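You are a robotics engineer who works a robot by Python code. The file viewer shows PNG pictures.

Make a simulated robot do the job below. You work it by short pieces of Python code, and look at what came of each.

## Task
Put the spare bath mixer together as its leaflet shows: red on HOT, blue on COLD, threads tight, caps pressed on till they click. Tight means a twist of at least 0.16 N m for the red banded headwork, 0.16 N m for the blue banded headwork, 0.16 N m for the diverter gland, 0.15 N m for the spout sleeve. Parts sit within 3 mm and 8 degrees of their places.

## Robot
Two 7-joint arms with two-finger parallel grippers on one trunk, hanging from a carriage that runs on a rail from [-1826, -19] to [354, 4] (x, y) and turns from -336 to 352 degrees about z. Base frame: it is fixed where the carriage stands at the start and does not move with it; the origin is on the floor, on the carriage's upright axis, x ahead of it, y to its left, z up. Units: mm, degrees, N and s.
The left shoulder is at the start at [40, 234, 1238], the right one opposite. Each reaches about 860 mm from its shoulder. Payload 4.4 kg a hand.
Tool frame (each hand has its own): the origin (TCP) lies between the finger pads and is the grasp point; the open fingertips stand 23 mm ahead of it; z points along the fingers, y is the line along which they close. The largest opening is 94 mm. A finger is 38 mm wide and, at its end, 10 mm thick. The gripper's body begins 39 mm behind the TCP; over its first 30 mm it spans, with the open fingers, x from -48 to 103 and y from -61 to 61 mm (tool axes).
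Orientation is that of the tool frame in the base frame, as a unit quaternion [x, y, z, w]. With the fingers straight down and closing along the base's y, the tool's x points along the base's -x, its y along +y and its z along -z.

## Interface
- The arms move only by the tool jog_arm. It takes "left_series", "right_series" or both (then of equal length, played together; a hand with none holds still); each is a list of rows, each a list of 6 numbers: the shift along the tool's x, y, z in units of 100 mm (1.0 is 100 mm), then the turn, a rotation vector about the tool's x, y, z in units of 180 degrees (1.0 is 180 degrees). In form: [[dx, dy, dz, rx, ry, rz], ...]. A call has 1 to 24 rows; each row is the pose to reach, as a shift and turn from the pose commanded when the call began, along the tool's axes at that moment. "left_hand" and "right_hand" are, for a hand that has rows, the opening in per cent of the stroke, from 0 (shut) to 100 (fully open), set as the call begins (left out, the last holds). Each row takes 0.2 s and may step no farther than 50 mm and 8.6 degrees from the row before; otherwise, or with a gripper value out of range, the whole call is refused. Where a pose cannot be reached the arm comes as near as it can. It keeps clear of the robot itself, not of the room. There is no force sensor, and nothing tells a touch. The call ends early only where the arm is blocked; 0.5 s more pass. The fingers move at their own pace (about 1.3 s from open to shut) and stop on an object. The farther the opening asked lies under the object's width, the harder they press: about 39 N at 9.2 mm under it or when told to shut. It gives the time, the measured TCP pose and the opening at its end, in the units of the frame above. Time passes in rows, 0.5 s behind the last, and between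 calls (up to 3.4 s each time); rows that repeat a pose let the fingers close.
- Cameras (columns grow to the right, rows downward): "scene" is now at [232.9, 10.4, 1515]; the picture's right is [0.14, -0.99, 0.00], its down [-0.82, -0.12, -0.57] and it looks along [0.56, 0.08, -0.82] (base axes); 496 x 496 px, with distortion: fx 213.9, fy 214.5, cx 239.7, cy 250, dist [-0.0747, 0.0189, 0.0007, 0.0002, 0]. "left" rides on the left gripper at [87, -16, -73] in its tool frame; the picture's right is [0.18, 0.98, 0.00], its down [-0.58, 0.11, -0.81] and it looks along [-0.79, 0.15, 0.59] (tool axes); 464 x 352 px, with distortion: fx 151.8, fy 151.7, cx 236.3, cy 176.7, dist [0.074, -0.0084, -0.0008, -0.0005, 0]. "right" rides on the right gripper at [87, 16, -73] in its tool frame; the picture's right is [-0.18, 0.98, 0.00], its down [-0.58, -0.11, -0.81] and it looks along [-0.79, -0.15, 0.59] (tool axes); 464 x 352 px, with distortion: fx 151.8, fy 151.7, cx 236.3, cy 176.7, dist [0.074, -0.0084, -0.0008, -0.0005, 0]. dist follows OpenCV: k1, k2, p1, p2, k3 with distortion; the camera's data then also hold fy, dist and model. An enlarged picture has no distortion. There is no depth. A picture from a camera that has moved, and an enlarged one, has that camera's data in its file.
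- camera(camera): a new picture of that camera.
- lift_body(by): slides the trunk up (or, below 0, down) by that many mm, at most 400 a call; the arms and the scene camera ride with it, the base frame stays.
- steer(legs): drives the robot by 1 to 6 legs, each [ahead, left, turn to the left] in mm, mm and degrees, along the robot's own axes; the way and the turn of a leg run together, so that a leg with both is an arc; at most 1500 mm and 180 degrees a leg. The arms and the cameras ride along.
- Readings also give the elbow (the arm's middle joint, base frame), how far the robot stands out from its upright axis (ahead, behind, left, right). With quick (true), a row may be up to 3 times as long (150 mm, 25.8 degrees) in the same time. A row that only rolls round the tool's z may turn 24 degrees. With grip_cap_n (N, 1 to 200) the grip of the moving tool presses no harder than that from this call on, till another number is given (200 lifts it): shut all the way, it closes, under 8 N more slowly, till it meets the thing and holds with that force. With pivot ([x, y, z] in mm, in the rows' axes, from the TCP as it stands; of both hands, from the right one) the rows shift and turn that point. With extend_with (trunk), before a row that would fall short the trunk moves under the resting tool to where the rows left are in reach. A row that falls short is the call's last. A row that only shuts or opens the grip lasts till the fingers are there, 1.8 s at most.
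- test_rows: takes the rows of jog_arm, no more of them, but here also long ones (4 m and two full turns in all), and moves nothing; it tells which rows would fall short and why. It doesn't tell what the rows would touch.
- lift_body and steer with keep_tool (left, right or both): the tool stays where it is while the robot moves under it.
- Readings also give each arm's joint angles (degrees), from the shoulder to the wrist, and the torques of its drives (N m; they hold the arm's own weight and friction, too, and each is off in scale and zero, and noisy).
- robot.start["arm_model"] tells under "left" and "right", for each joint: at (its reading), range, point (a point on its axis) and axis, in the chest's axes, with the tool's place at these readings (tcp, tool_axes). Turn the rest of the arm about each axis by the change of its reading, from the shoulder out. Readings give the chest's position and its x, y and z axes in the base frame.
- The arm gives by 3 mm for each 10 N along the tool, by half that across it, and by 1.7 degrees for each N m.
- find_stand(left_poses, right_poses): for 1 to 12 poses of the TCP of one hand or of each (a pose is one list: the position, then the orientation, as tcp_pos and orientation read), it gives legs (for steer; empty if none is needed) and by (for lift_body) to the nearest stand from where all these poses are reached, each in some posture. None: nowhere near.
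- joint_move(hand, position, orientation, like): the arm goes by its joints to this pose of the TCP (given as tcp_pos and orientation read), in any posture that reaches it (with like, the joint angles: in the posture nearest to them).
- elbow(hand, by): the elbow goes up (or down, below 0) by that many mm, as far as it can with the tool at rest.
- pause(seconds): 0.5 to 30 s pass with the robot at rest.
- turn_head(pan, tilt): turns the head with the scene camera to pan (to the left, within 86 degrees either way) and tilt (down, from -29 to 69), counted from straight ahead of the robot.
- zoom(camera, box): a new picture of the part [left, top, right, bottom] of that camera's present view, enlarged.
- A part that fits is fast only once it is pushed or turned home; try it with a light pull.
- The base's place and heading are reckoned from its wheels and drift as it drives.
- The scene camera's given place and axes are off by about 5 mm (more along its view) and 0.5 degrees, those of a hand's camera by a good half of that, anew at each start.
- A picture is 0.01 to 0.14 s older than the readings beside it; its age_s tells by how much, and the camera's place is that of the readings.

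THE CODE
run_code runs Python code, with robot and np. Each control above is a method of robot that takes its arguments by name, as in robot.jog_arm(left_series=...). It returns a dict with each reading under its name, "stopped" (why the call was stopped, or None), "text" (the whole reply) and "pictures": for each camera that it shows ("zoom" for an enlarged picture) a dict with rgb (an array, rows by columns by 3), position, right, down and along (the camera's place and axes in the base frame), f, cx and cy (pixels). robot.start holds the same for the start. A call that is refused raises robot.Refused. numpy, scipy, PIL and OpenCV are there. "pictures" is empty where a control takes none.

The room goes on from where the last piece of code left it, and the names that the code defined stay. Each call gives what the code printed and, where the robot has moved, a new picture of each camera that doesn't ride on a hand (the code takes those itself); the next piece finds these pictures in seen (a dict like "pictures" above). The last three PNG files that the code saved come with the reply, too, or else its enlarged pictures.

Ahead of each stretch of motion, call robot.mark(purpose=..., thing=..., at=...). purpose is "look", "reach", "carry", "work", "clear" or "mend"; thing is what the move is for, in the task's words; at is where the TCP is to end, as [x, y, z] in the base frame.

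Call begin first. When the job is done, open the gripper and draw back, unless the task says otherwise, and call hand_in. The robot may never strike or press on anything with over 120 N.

Request:
begin()

```text
The code runs in /workdir/runs/start0.
time: 0.0
left_tcp_pos: [479.2, 353.9, 1141.1]
left_orientation: [-0.001, 1.0, 0.0, 0.0]
left_grip_width: 94.1
left_joint angles: [65.3, 57.9, -46.2, 108.7, 84.3, -115.2, 44.6]
left_joint torques: [21.42, 6.37, 5.55, 2.75, 0.0, 0.09, -0.07]
left_elbow: [247.0, 537.4, 1171.1]
right_tcp_pos: [447.2, -51.4, 1122.0]
right_orientation: [0.0, 1.0, 0.0, 0.0]
right_grip_width: 94.0
right_joint angles: [73.5, 21.1, -62.5, 111.5, 82.5, -115.2, 84.9]
right_joint torques: [22.38, 1.4, 8.35, 0.37, 0.23, 0.16, 0.16]
right_elbow: [386.6, -343.1, 1149.6]
trunk travel left (down, up): [-375.0, 395.0]
robot x, y, heading: [-1.1, -2.4, -0.1]
stands out: [535.0, 94.0, 622.0, 416.0]
chest position: [0.2, 0.2, 1237.6]
chest axes: [[1.0, 0.0, 0.0], [0.0, 1.0, 0.0], [0.0, 0.0, 1.0]]
head pan, tilt: [8.1, 55.5]
at 0 s; pictures: scene
```

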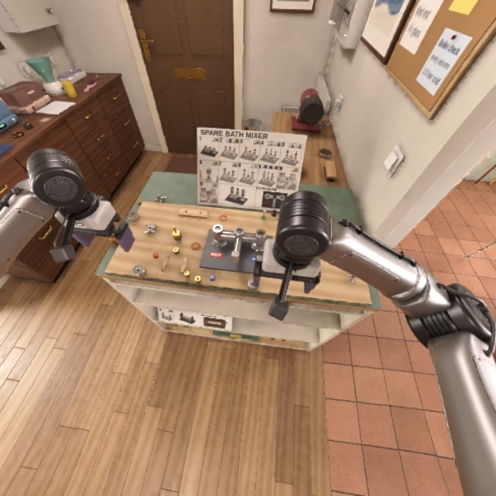

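```python
from PIL import Image
print(robot.start.keys())
print(robot.start['arm_model'])
r=robot.zoom(camera='scene',box=[190,115,315,240])
z=r['pictures']['zoom']; print(z['rgb'].shape,{k:v for k,v in z.items() if k!='rgb'})
Image.fromarray(z['rgb']).save('leaf.png')
r=robot.zoom(camera='scene',box=[110,180,250,320]); z1=r['pictures']['zoom']; Image.fromarray(z1['rgb']).save('l.png')
r=robot.zoom(camera='scene',box=[230,180,380,330]); z2=r['pictures']['zoom']; Image.fromarray(z2['rgb']).save('r.png')
print(r['text'])
```

```text
dict_keys(['stopped', 'text', 'time', 'left_tcp_pos', 'left_orientation', 'left_grip_width', 'left_joint angles', 'left_joint torques', 'left_elbow', 'right_tcp_pos', 'right_orientation', 'right_grip_width', 'right_joint angles', 'right_joint torques', 'right_elbow', 'trunk travel left (down, up)', 'robot x, y, heading', 'stands out', 'chest position', 'chest axes', 'head pan, tilt', 'pictures', 'arm_model'])
{'left': {'at': [65.35, 57.86, -46.22, 108.72, 84.28, -115.17, 44.61], 'range': [[-66.0, 170.0], [-23.0, 147.0], [-147.0, 147.0], [2.0, 144.0], [-164.0, 164.0], [-115.0, 115.0], [-172.0, 172.0]], 'point': [[40.0, 161.4, 0.0], [40.0, 234.4, 0.0], [94.3, 329.5, -24.9], [247.5, 539.5, -71.4], [337.4, 494.5, -29.9], [480.0, 353.8, 64.2], [480.0, 353.8, 9.2]], 'axis': [[0.0, -1.0, 0.0], [0.4171, 0.0, 0.9088], [-0.4835, -0.8468, 0.2219], [0.2312, -0.368, -0.9006], [-0.6445, 0.6355, -0.4252], [-0.7022, -0.712, 0.0001], [0.0001, 0.0, 1.0]], 'slides': [False, False, False, False, False, False, False], 'tcp': [480.0, 353.8, -97.8], 'tool_axes': [[-1.0, -0.0002, 0.0001], [-0.0002, 1.0, 0.0], [-0.0001, 0.0, -1.0]]}, 'right': {'at': [73.54, 21.07, -62.5, 111.47, 82.53, -115.16, 84.94], 'range': [[-66.0, 170.0], [-23.0, 147.0], [-147.0, 147.0], [2.0, 144.0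], [-164.0, 164.0], [-115.0, 115.0], [-172.0, 172.0]], 'point': [[40.0, -161.4, 0.0], [40.0, -234.3, 0.0], [140.5, -274.7, -29.7], [388.8, -343.1, -88.0], [428.0, -250.2, -47.4], [445.5, -50.6, 46.6], [445.5, -50.6, -8.4]], 'axis': [[0.0, -1.0, 0.0], [-0.2834, 0.0, -0.959], [0.8949, -0.3596, -0.2644], [0.0922, -0.4308, 0.8977], [0.0789, 0.9019, 0.4247], [0.9962, -0.0874, 0.0006], [0.0006, -0.0006, -1.0]], 'slides': [False, False, False, False, False, False, False], 'tcp': [445.6, -50.7, -115.4], 'tool_axes': [[-1.0, -0.0008, -0.0006], [-0.0008, 1.0, -0.0006], [0.0006, -0.0006, -1.0]]}}
(496, 496, 3) {'position': array([ 232.9,   10.4, 1515. ]), 'right': array([ 0.1407, -0.9901,  0.    ]), 'down': array([-0.8163, -0.116 , -0.5659]), 'along': array([ 0.5603,  0.0796, -0.8245]), 'f': 816.7, 'cx': 196.9, 'cy': 533.9, 'age_s': 0.036}
3.19 times; it has an f, cx and cy of its own
at 0 s; pictures: leaf.png, l.png, r.png
```

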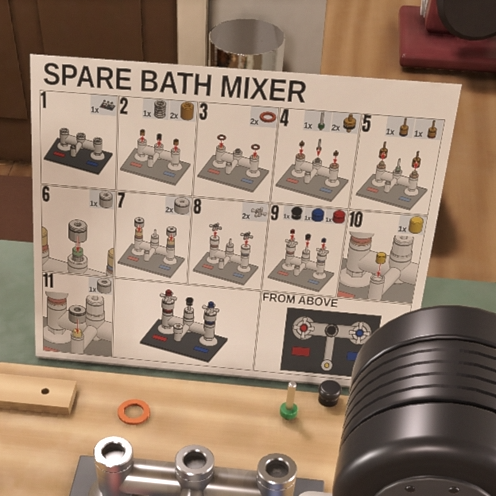

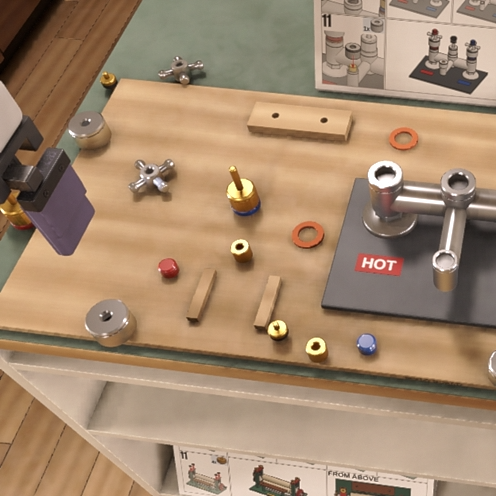

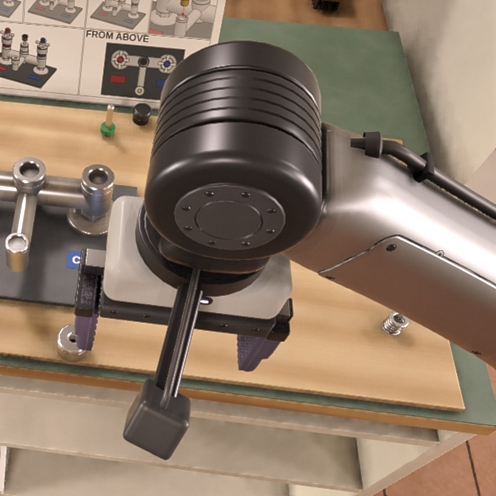

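```python
def zm(cam,box,name=None,scale=2):
    r=robot.zoom(camera=cam,box=box); z=r['pictures']['zoom']
    if name:
        im=Image.fromarray(z['rgb']); im=im.resize((int(im.width*scale),int(im.height*scale)),Image.LANCZOS); im.save(name)
    print(r['text'],z['f'])
    return z
a=zm('scene',[194,132,254,192],'a.png')
b=zm('scene',[245,135,305,195],'b.png')
c=zm('scene',[194,160,254,220],'c.png')
```

```text
7.92 times; it has an f, cx and cy of its own 1694.3
7.90 times; it has an f, cx and cy of its own 1689.6
8.08 times; it has an f, cx and cy of its own 1729.1
at 0 s; pictures: a.png, b.png, c.png
```

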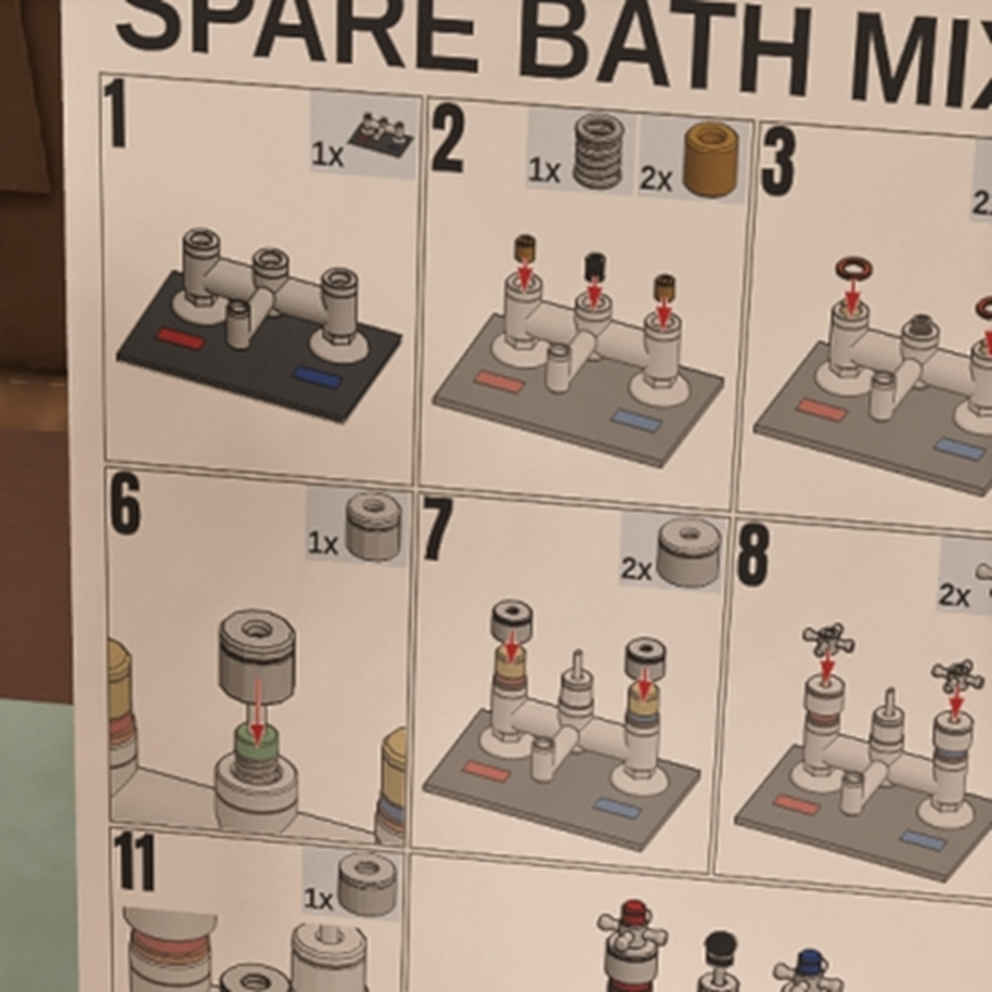

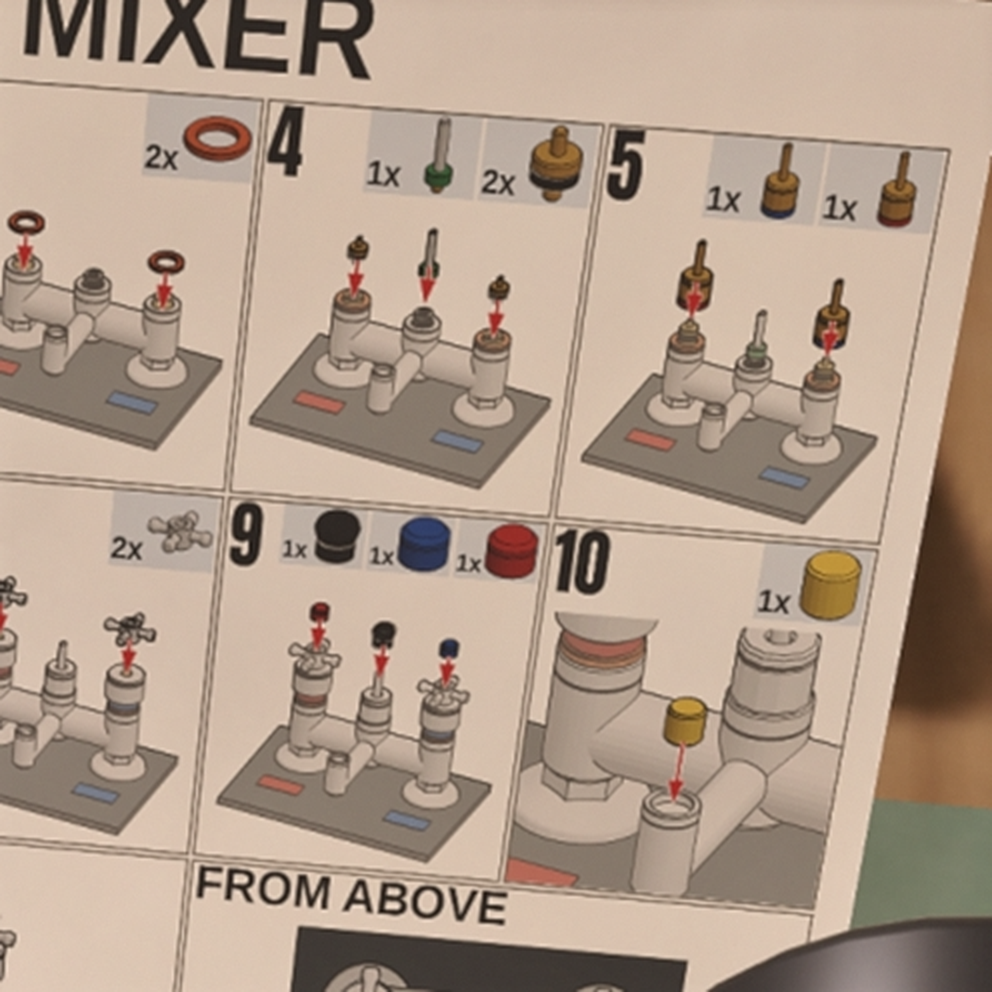

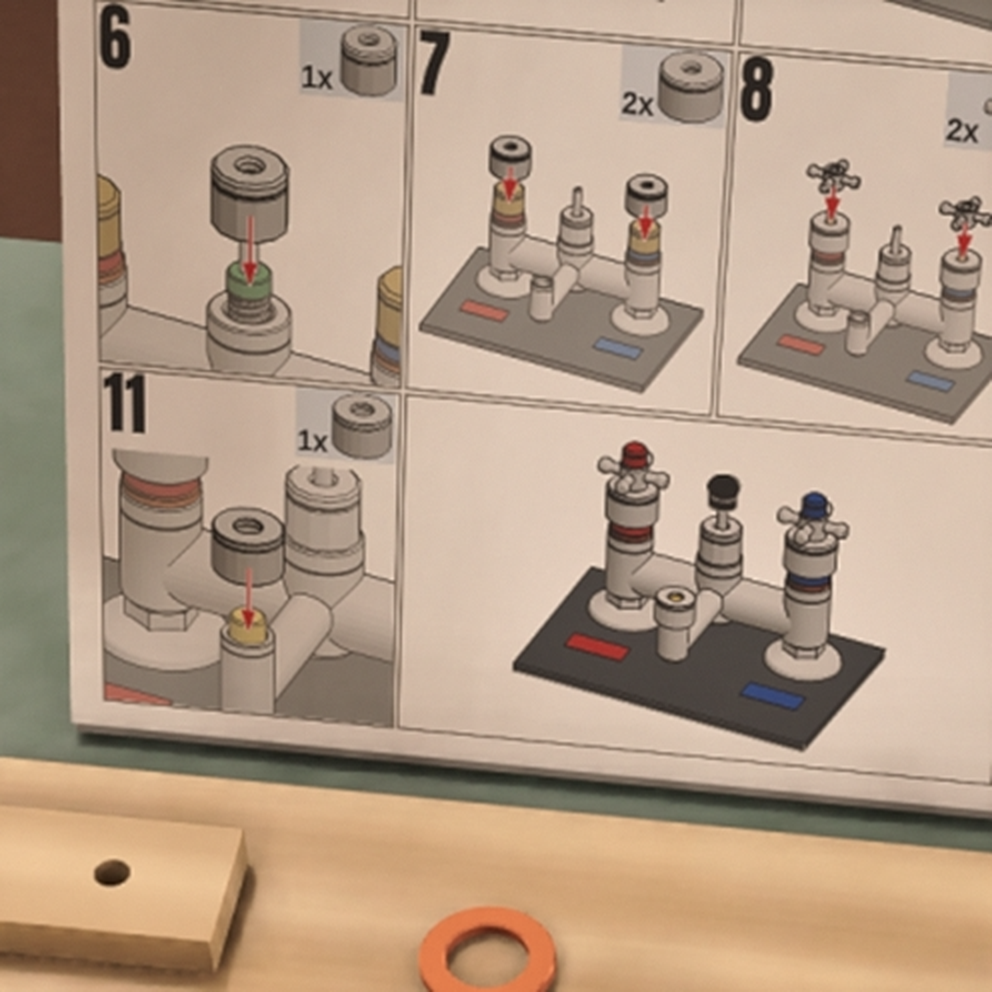

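```python
L=robot.camera(camera='left'); R=robot.camera(camera='right'); S=robot.camera(camera='scene')
for n,r in (('left',L),('right',R),('scene',S)):
    p=r['pictures'][n]; print({k:v for k,v in p.items() if k!='rgb'})
    im=Image.fromarray(p['rgb']); im.resize((im.width*2,im.height*2),Image.LANCZOS).save(n+'.png')
print(L['text'])
```

```text
{'position': array([ 393.3,  336.8, 1212.3]), 'right': array([-1.839e-01,  9.830e-01,  3.000e-04]), 'down': array([0.5814, 0.1085, 0.8063]), 'along': array([ 0.7926,  0.1485, -0.5914]), 'f': 151.8, 'cx': 236.3, 'cy': 176.7, 'fy': 151.7, 'dist': array([ 0.074 , -0.0084, -0.0008, -0.0005,  0.    ]), 'model': 'radial', 'age_s': 0.051}
{'position': array([ 359. ,  -32.1, 1195.8]), 'right': array([ 1.837e-01,  9.829e-01, -3.000e-04]), 'down': array([ 0.5798, -0.108 ,  0.8076]), 'along': array([ 0.7938, -0.1485, -0.5898]), 'f': 151.8, 'cx': 236.3, 'cy': 176.7, 'fy': 151.7, 'dist': array([ 0.074 , -0.0084, -0.0008, -0.0005,  0.    ]), 'model': 'radial', 'age_s': 0.022}
{'position': array([ 232.9,   10.4, 1515. ]), 'right': array([ 0.1407, -0.9901,  0.    ]), 'down': array([-0.8163, -0.116 , -0.5659]), 'along': array([ 0.5603,  0.0796, -0.8245]), 'f': 213.9, 'cx': 239.7, 'cy': 250.0, 'fy': 214.5, 'dist': array([-0.0747,  0.0189,  0.0007,  0.0002,  0.    ]), 'model': 'radial', 'age_s': 0.036}
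taken
at 0 s; pictures: left.png, right.png, scene.png
```

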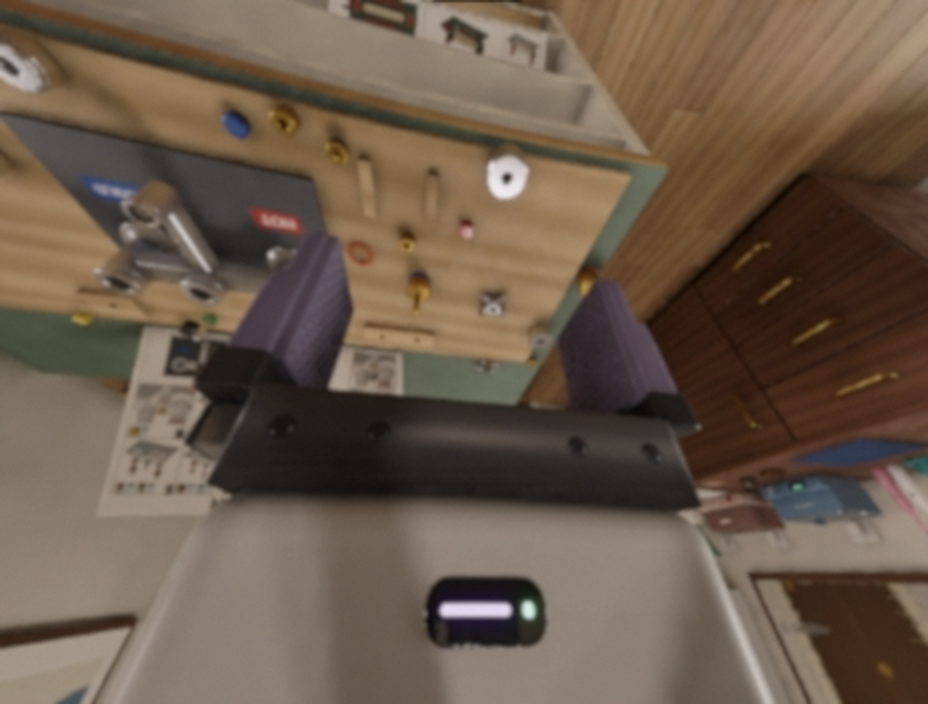

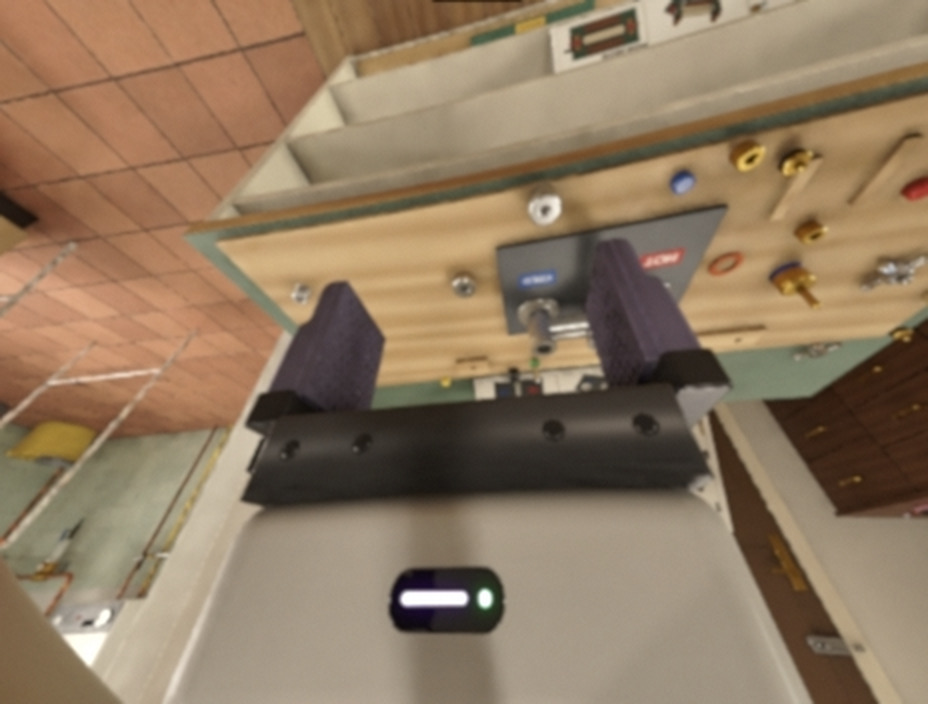

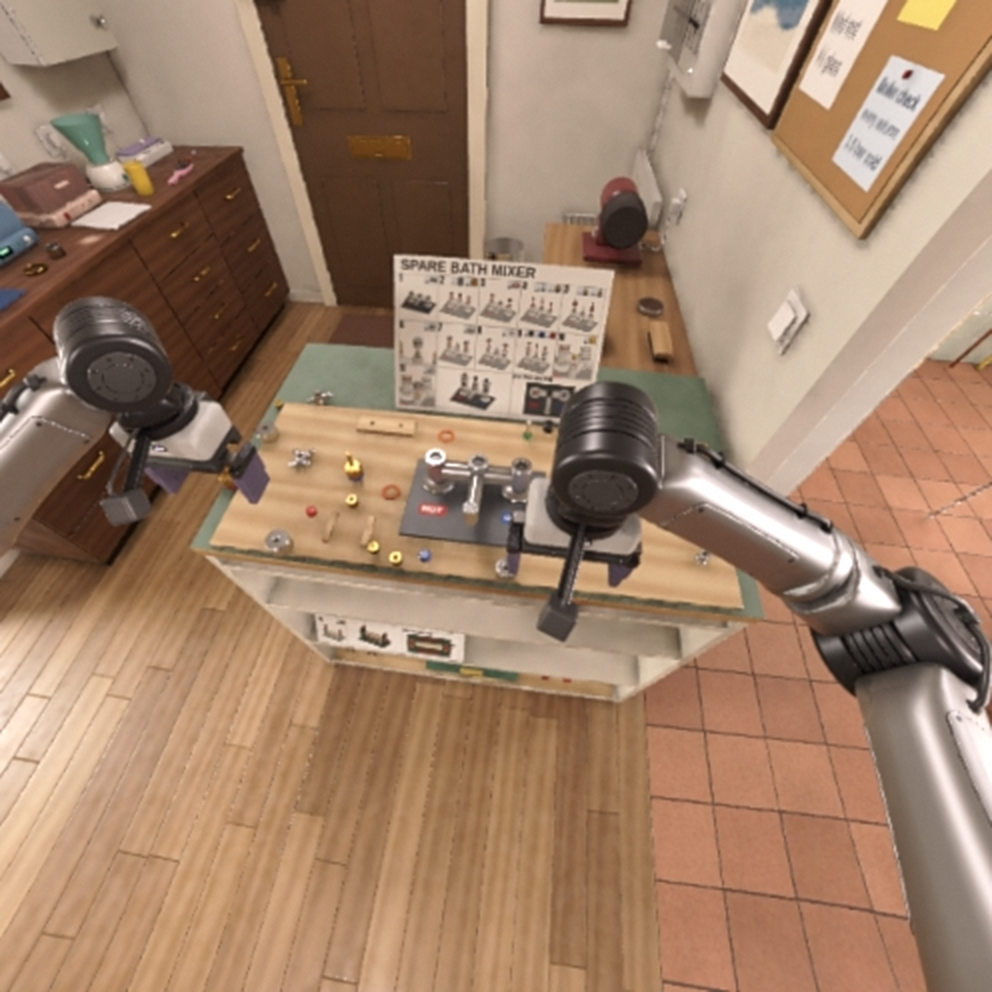

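```python
import cv2
from scipy.spatial.transform import Rotation as Rot
from PIL import ImageDraw
np.set_printoptions(precision=2,suppress=True,linewidth=160)
def Rm(p): 
    M=np.array([p['right'],p['down'],p['along']],float)
    u,s,vt=np.linalg.svd(M); return u@vt
def Km(p): return np.array([[p['f'],0,p['cx']],[0,p.get('fy',p['f']),p['cy']],[0,0,1.]])
def ray(p,u,v):
    if p.get('dist') is not None:
        x=cv2.undistortPointsIter(np.array([[[u,v]]],float),Km(p),np.array(p['dist'],float),None,None,(3,100,1e-9))[0,0]
    else: x=np.array([(u-p['cx'])/p['f'],(v-p['cy'])/p['f']])
    d=Rm(p).T@np.array([x[0],x[1],1.]); return np.array(p['position'],float),d/np.linalg.norm(d)
def proj(p,X):
    X=np.atleast_2d(np.array(X,float)); Y=(X-p['position'])@Rm(p).T
    d=np.array(p['dist'],float) if p.get('dist') is not None else np.zeros(5)
    uv=cv2.projectPoints(Y,np.zeros(3),np.zeros(3),Km(p),d)[0][:,0]
    return uv if len(uv)>1 else uv[0]
def onz(p,u,v,z):
    o,d=ray(p,u,v); return o+d*(z-o[2])/d[2]
def tri(*obs):
    A=np.zeros((3,3));b=np.zeros(3);rs=[ray(*o) for o in obs]
    for o,d in rs:
        M=np.eye(3)-np.outer(d,d);A+=M;b+=M@o
    X=np.linalg.solve(A,b)
    return X,[round(float(np.linalg.norm(np.cross(X-o,d))),2) for o,d in rs]
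def show(p,name,scale=2,grid=True):
    im=Image.fromarray(p['rgb']); im=im.resize((int(im.width*scale),int(im.height*scale)),Image.LANCZOS)
    if grid:
        d=ImageDraw.Draw(im)
        for x in range(0,p['rgb'].shape[1],50):
            d.line([((x+.5)*scale,0),((x+.5)*scale,8)],fill=(0,255,255)); d.text(((x+.5)*scale+2,8),str(x),fill=(0,255,255))
        for y in range(50,p['rgb'].shape[0],50):
            d.line([(0,(y+.5)*scale),(8,(y+.5)*scale)],fill=(0,255,255)); d.text((10,(y+.5)*scale-5),str(y),fill=(0,255,255))
    im.save(name)
def Z(cam,box,name=None,scale=2):
    z=robot.zoom(camera=cam,box=[float(b) for b in box])['pictures']['zoom']
    if name: show(z,name,scale)
    return z
P0={'scene':S['pictures']['scene'],'left':L['pictures']['left'],'right':R['pictures']['right']}
zs1=Z('scene',[155,210,240,295],'a.png')
zl1=Z('left',[100,45,230,165],'b.png')
zr1=Z('right',[320,55,464,180],'c.png')
for z in (zs1,zl1,zr1): print(z['rgb'].shape,{k:v for k,v in z.items() if k!='rgb'})
```

```text
(496, 496, 3) {'position': array([ 232.9,   10.4, 1515. ]), 'right': array([ 0.14, -0.99,  0.  ]), 'down': array([-0.82, -0.12, -0.57]), 'along': array([ 0.56,  0.08, -0.82]), 'f': 1230.7, 'cx': 494.4, 'cy': 233.4, 'age_s': 0.036}
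(354, 464, 3) {'position': array([ 393.3,  336.8, 1212.3]), 'right': array([-0.18,  0.98,  0.  ]), 'down': array([0.58, 0.11, 0.81]), 'along': array([ 0.79,  0.15, -0.59]), 'f': 469.3, 'cx': 441.6, 'cy': 388.4, 'age_s': 0.051}
(354, 464, 3) {'position': array([ 359. ,  -32.1, 1195.8]), 'right': array([ 0.18,  0.98, -0.  ]), 'down': array([ 0.58, -0.11,  0.81]), 'along': array([ 0.79, -0.15, -0.59]), 'f': 454.6, 'cx': -178.9, 'cy': 344.5, 'age_s': 0.022}
at 0 s; pictures: a.png, b.png, c.png
```

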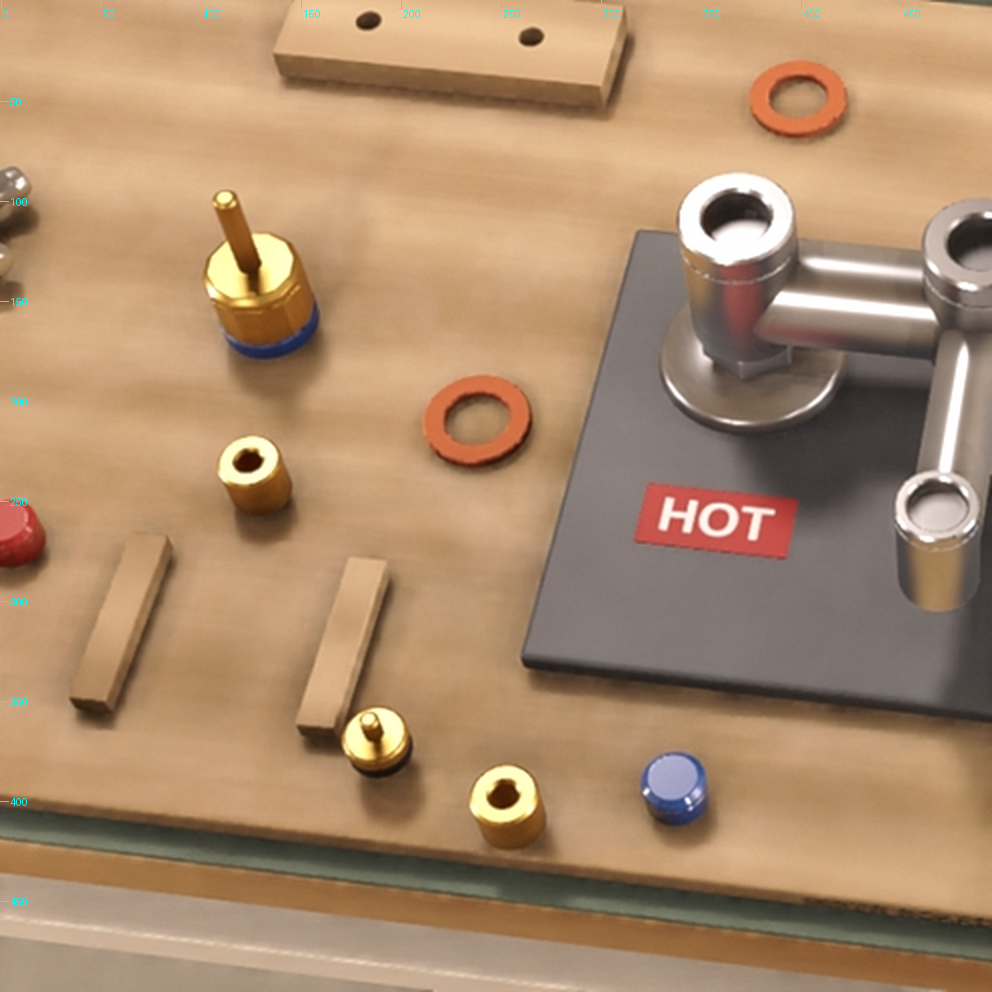

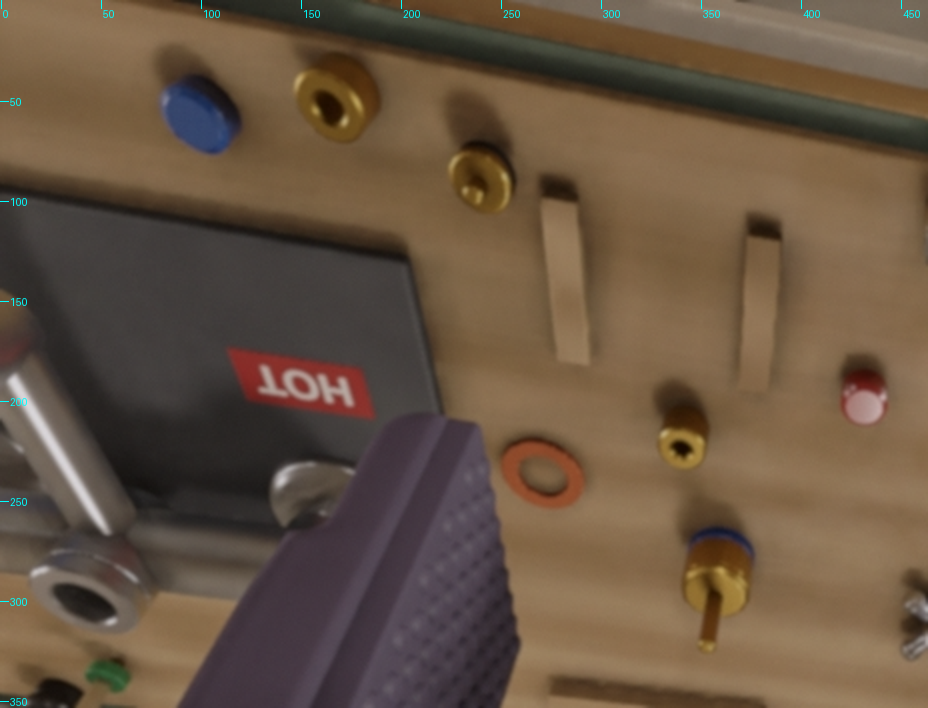

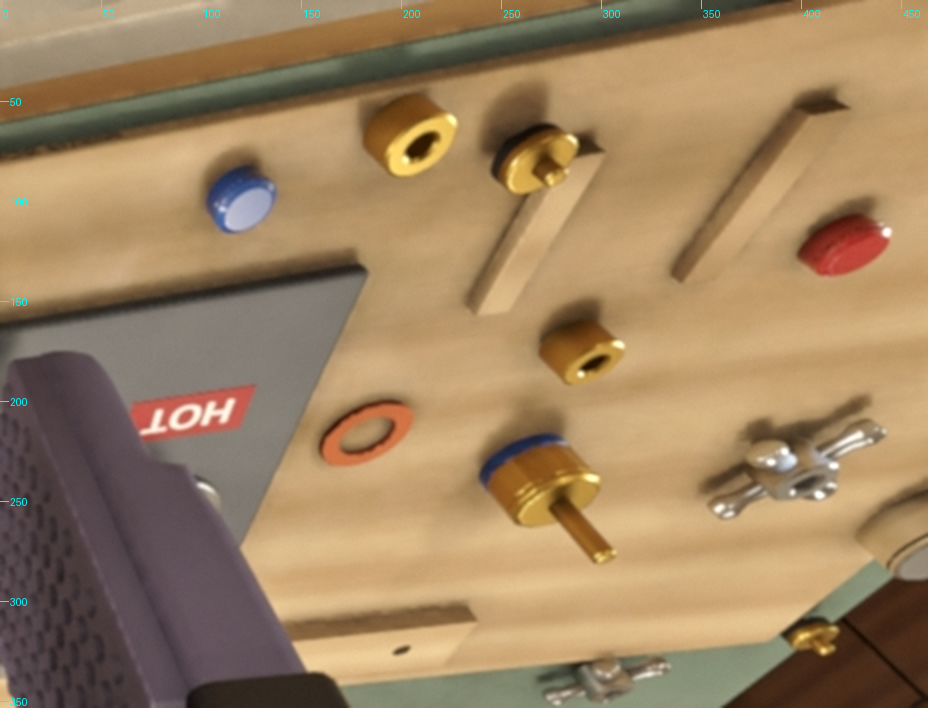

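```python
def O(p,x,y,s=2): return (p,x/s-.5,y/s-.5)
T={'ring':[(477,420),(543,473),(366,433)],
'seatA_top':[(249,459),(681,448),(594,362)],
'seatB_top':[(504,792),(328,107),(423,146)],
'bluecap_top':[(673,778),(197,118),(245,207)],
'jumper_tip':[(370,720),(473,195),(553,178)],
'spindle_tip':[(225,199),(707,646),(605,555)],
'plate_corner':[(523,659),(407,262),(367,271)],
'hot_corner':[(635,541),(360,367),(256,385)],
}
for k,v in T.items():
    o=[O(p,*q) for p,q in zip((zs1,zl1,zr1),v)]
    print(k,tri(*o),'| SL',tri(o[0],o[1]),'SR',tri(o[0],o[2]),'LR',tri(o[1],o[2]))
zs2=Z('scene',[110,185,180,255],'a.png')
zs3=Z('scene',[205,200,290,285],'b.png')
zr2=Z('right',[130,85,300,215],'c.png')
```

```text
ring (array([669.75, 237.71, 864.75]), [2.85, 2.74, 3.24]) | SL (array([665.09, 238.59, 869.08]), [1.66, 1.66]) SR (array([677.01, 242.41, 857.74]), [2.22, 2.22]) LR (array([670.59, 236.3 , 863.52]), [2.54, 2.54])
seatA_top (array([634.91, 298.84, 879.79]), [3.22, 2.6, 3.04]) | SL (array([629.17, 298.71, 886.4 ]), [1.54, 1.54]) SR (array([642.54, 305.8 , 871.45]), [1.92, 1.92]) LR (array([635.6 , 297.32, 878.58]), [2.21, 2.21])
seatB_top (array([533.36, 191.74, 880.94]), [1.98, 2.03, 3.09]) | SL (array([530.66, 192.75, 883.75]), [0.59, 0.59]) SR (array([538.05, 195.42, 873.98]), [1.96, 1.96]) LR (array([534.01, 190.66, 880.28]), [2.36, 2.36])
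bluecap_top (array([548.27, 146.55, 872.59]), [1.86, 2.67, 3.42]) | SL (array([545.58, 147.86, 874.82]), [1.13, 1.13]) SR (array([553.73, 149.55, 865.25]), [2.06, 2.06]) LR (array([548.81, 145.42, 871.79]), [2.86, 2.86])
jumper_tip (array([547.61, 233.35, 887.77]), [2.62, 2.04, 3.52]) | SL (array([543.97, 234.2 , 891.91]), [0.41, 0.41]) SR (array([552.85, 238.19, 880.32]), [2.41, 2.41]) LR (array([548.55, 232.05, 886.97]), [2.47, 2.47])
spindle_tip (array([701.74, 316.56, 923.98]), [3.35, 2.65, 2.77]) | SL (array([695.72, 316.26, 929.14]), [2.02, 2.02]) SR (array([709.04, 322.68, 918.23]), [2.05, 2.05]) LR (array([702.44, 314.98, 922.9 ]), [2.02, 2.02])
plate_corner (array([583.41, 200.59, 869.59]), [2.11, 2.17, 3.52]) | SL (array([580.29, 201.58, 872.07]), [0.61, 0.61]) SR (array([587.57, 203.26, 864.87]), [2.51, 2.51]) LR (array([584.36, 199.57, 868.89]), [2.67, 2.67])
hot_corner (array([626.8 , 175.4 , 872.77]), [2.06, 2.62, 3.31]) | SL (array([623.67, 176.61, 875.04]), [1.3, 1.3]) SR (array([631.62, 177.79, 868.27]), [2.24, 2.24]) LR (array([627.56, 174.24, 871.84]), [2.73, 2.73])
at 0 s; pictures: a.png, b.png, c.png
```

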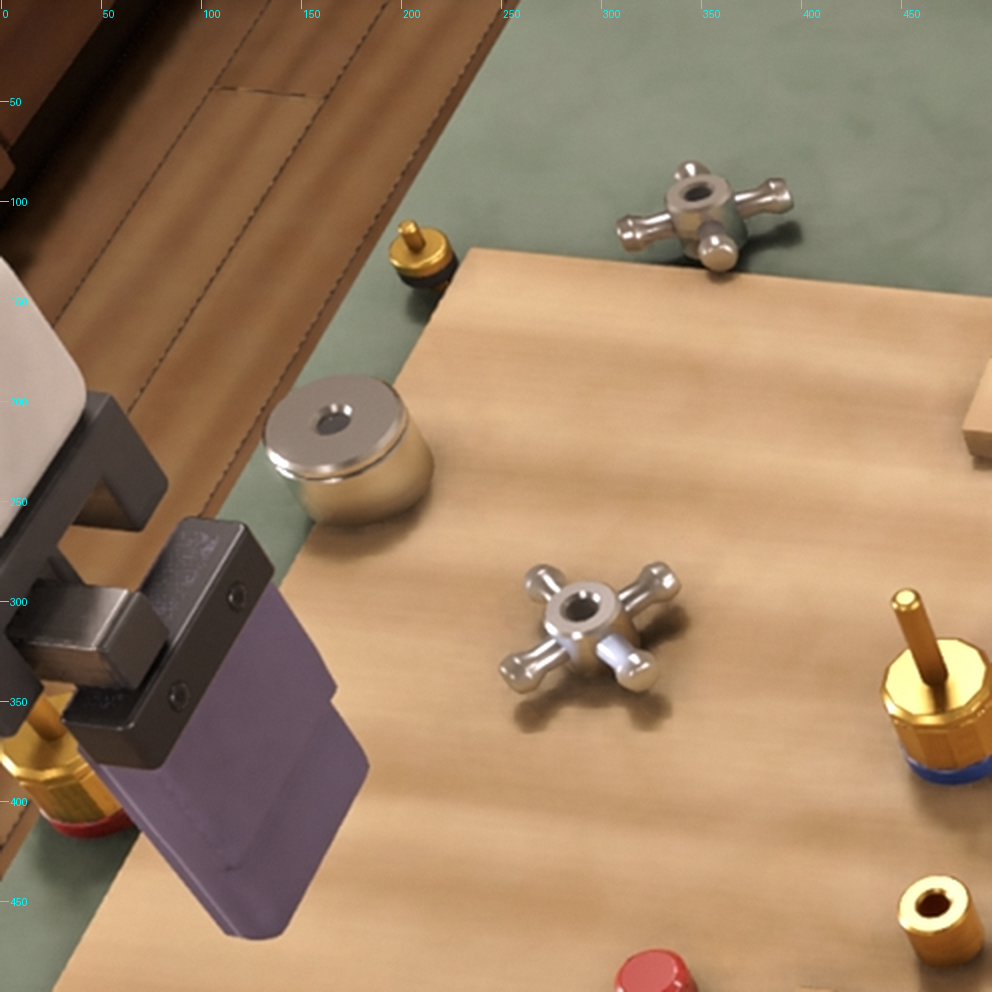

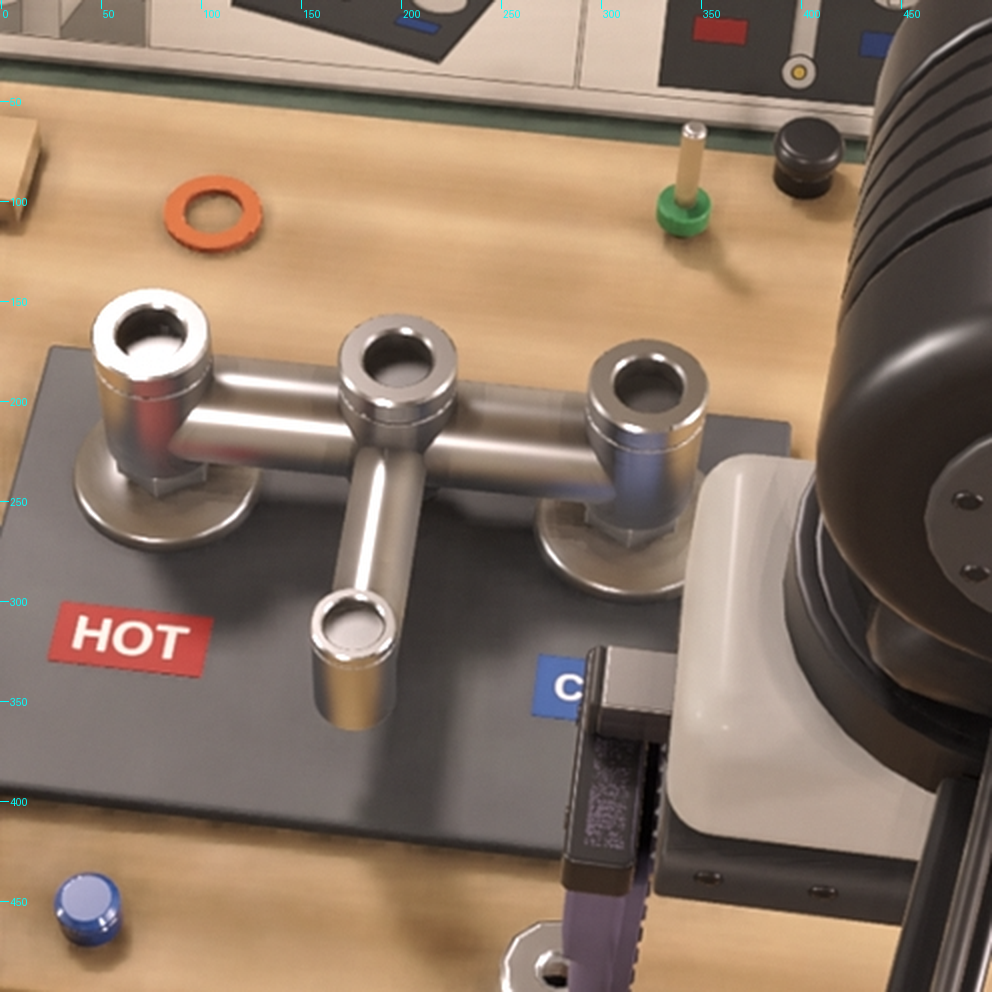

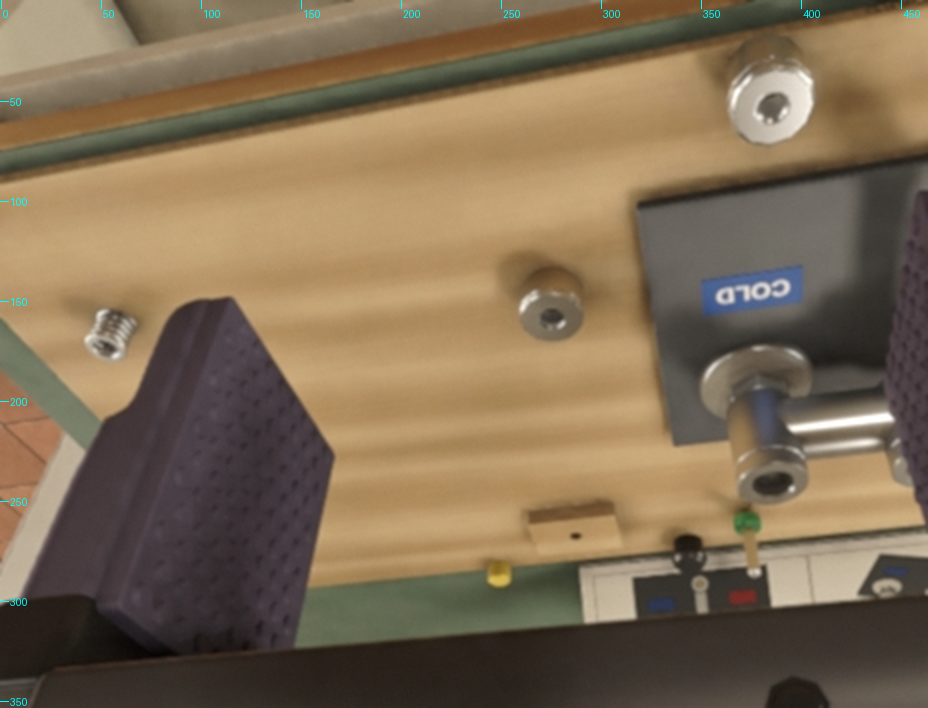

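```python
for k,(p,x,y,z) in dict(jumper2=(zs2,408,228,888),shroud2=(zs2,333,420,890),handle1=(zs2,580,606,885),handle2=(zs2,697,193,885),redhw=(zs2,45,740,895),
   ring2=(zs3,213,212,865),plunger=(zs3,694,130,905),knob=(zs3,808,145,885),hot=(zs3,150,333,940),mid=(zs3,398,359,940),cold=(zs3,648,386,940),spout=(zs3,354,622,940),
   gland=(zr2,772,108,888),sleeve=(zr2,552,320,882),spring=(zr2,106,344,885),aer=(zr2,499,578,876)).items():
    print(k,onz(*O(p,x,y),z))
print('cold',tri(O(zs3,648,386),O(zr2,773,483)))
print('mid',tri(O(zs3,398,359),O(zl1,86,601)))
print('plunger',tri(O(zs3,694,130),O(zr2,754,572)))
q=[0,1,0,0]
print(robot.find_stand(left_poses=[[860,440,885]+q,[830,500,885]+q,[533,192,885]+q,[700,0,1080]+q,[700,0,950]+q],right_poses=[[850,-170,885]+q,[535,10,885]+q,[700,75,1080]+q,[600,-290,885]+q]))
a=Z('scene',[250,178,290,218],'a.png')
b=Z('left',[240,100,320,200],'b.png')
c=Z('left',[20,130,130,260],'c.png')
```

```text
jumper2 [858.01 544.66 888.  ]
shroud2 [773.3  530.77 890.  ]
handle1 [717.7  433.05 885.  ]
handle2 [889.69 461.71 885.  ]
redhw [643.44 553.24 895.  ]
ring2 [823.93 163.22 865.  ]
plunger [847.93  -1.81 905.  ]
knob [866.42 -42.37 885.  ]
hot [704.36 155.34 940.  ]
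mid [704.84  79.64 940.  ]
cold [705.02   4.48 940.  ]
spout [609.33  78.28 940.  ]
gland [541.02   9.36 888.  ]
sleeve [634.46 -95.52 882.  ]
spring [ 606.42 -317.2   885.  ]
aer [ 877.95 -186.84  876.  ]
cold (array([701.1 ,   3.36, 945.42]), [1.24, 1.24])
mid (array([700.91,  78.88, 942.09]), [1.76, 1.76])
plunger (array([841.35,  -3.42, 912.14]), [1.8, 1.8])
{'stopped': None, 'text': 'legs: [[350.9, 3.7, 0.0]]\nby: 100.0', 'legs': [[350.9, 3.7, 0.0]], 'by': 100.0, 'pictures': {}}
at 0 s; pictures: scene, a.png, b.png, c.png
```

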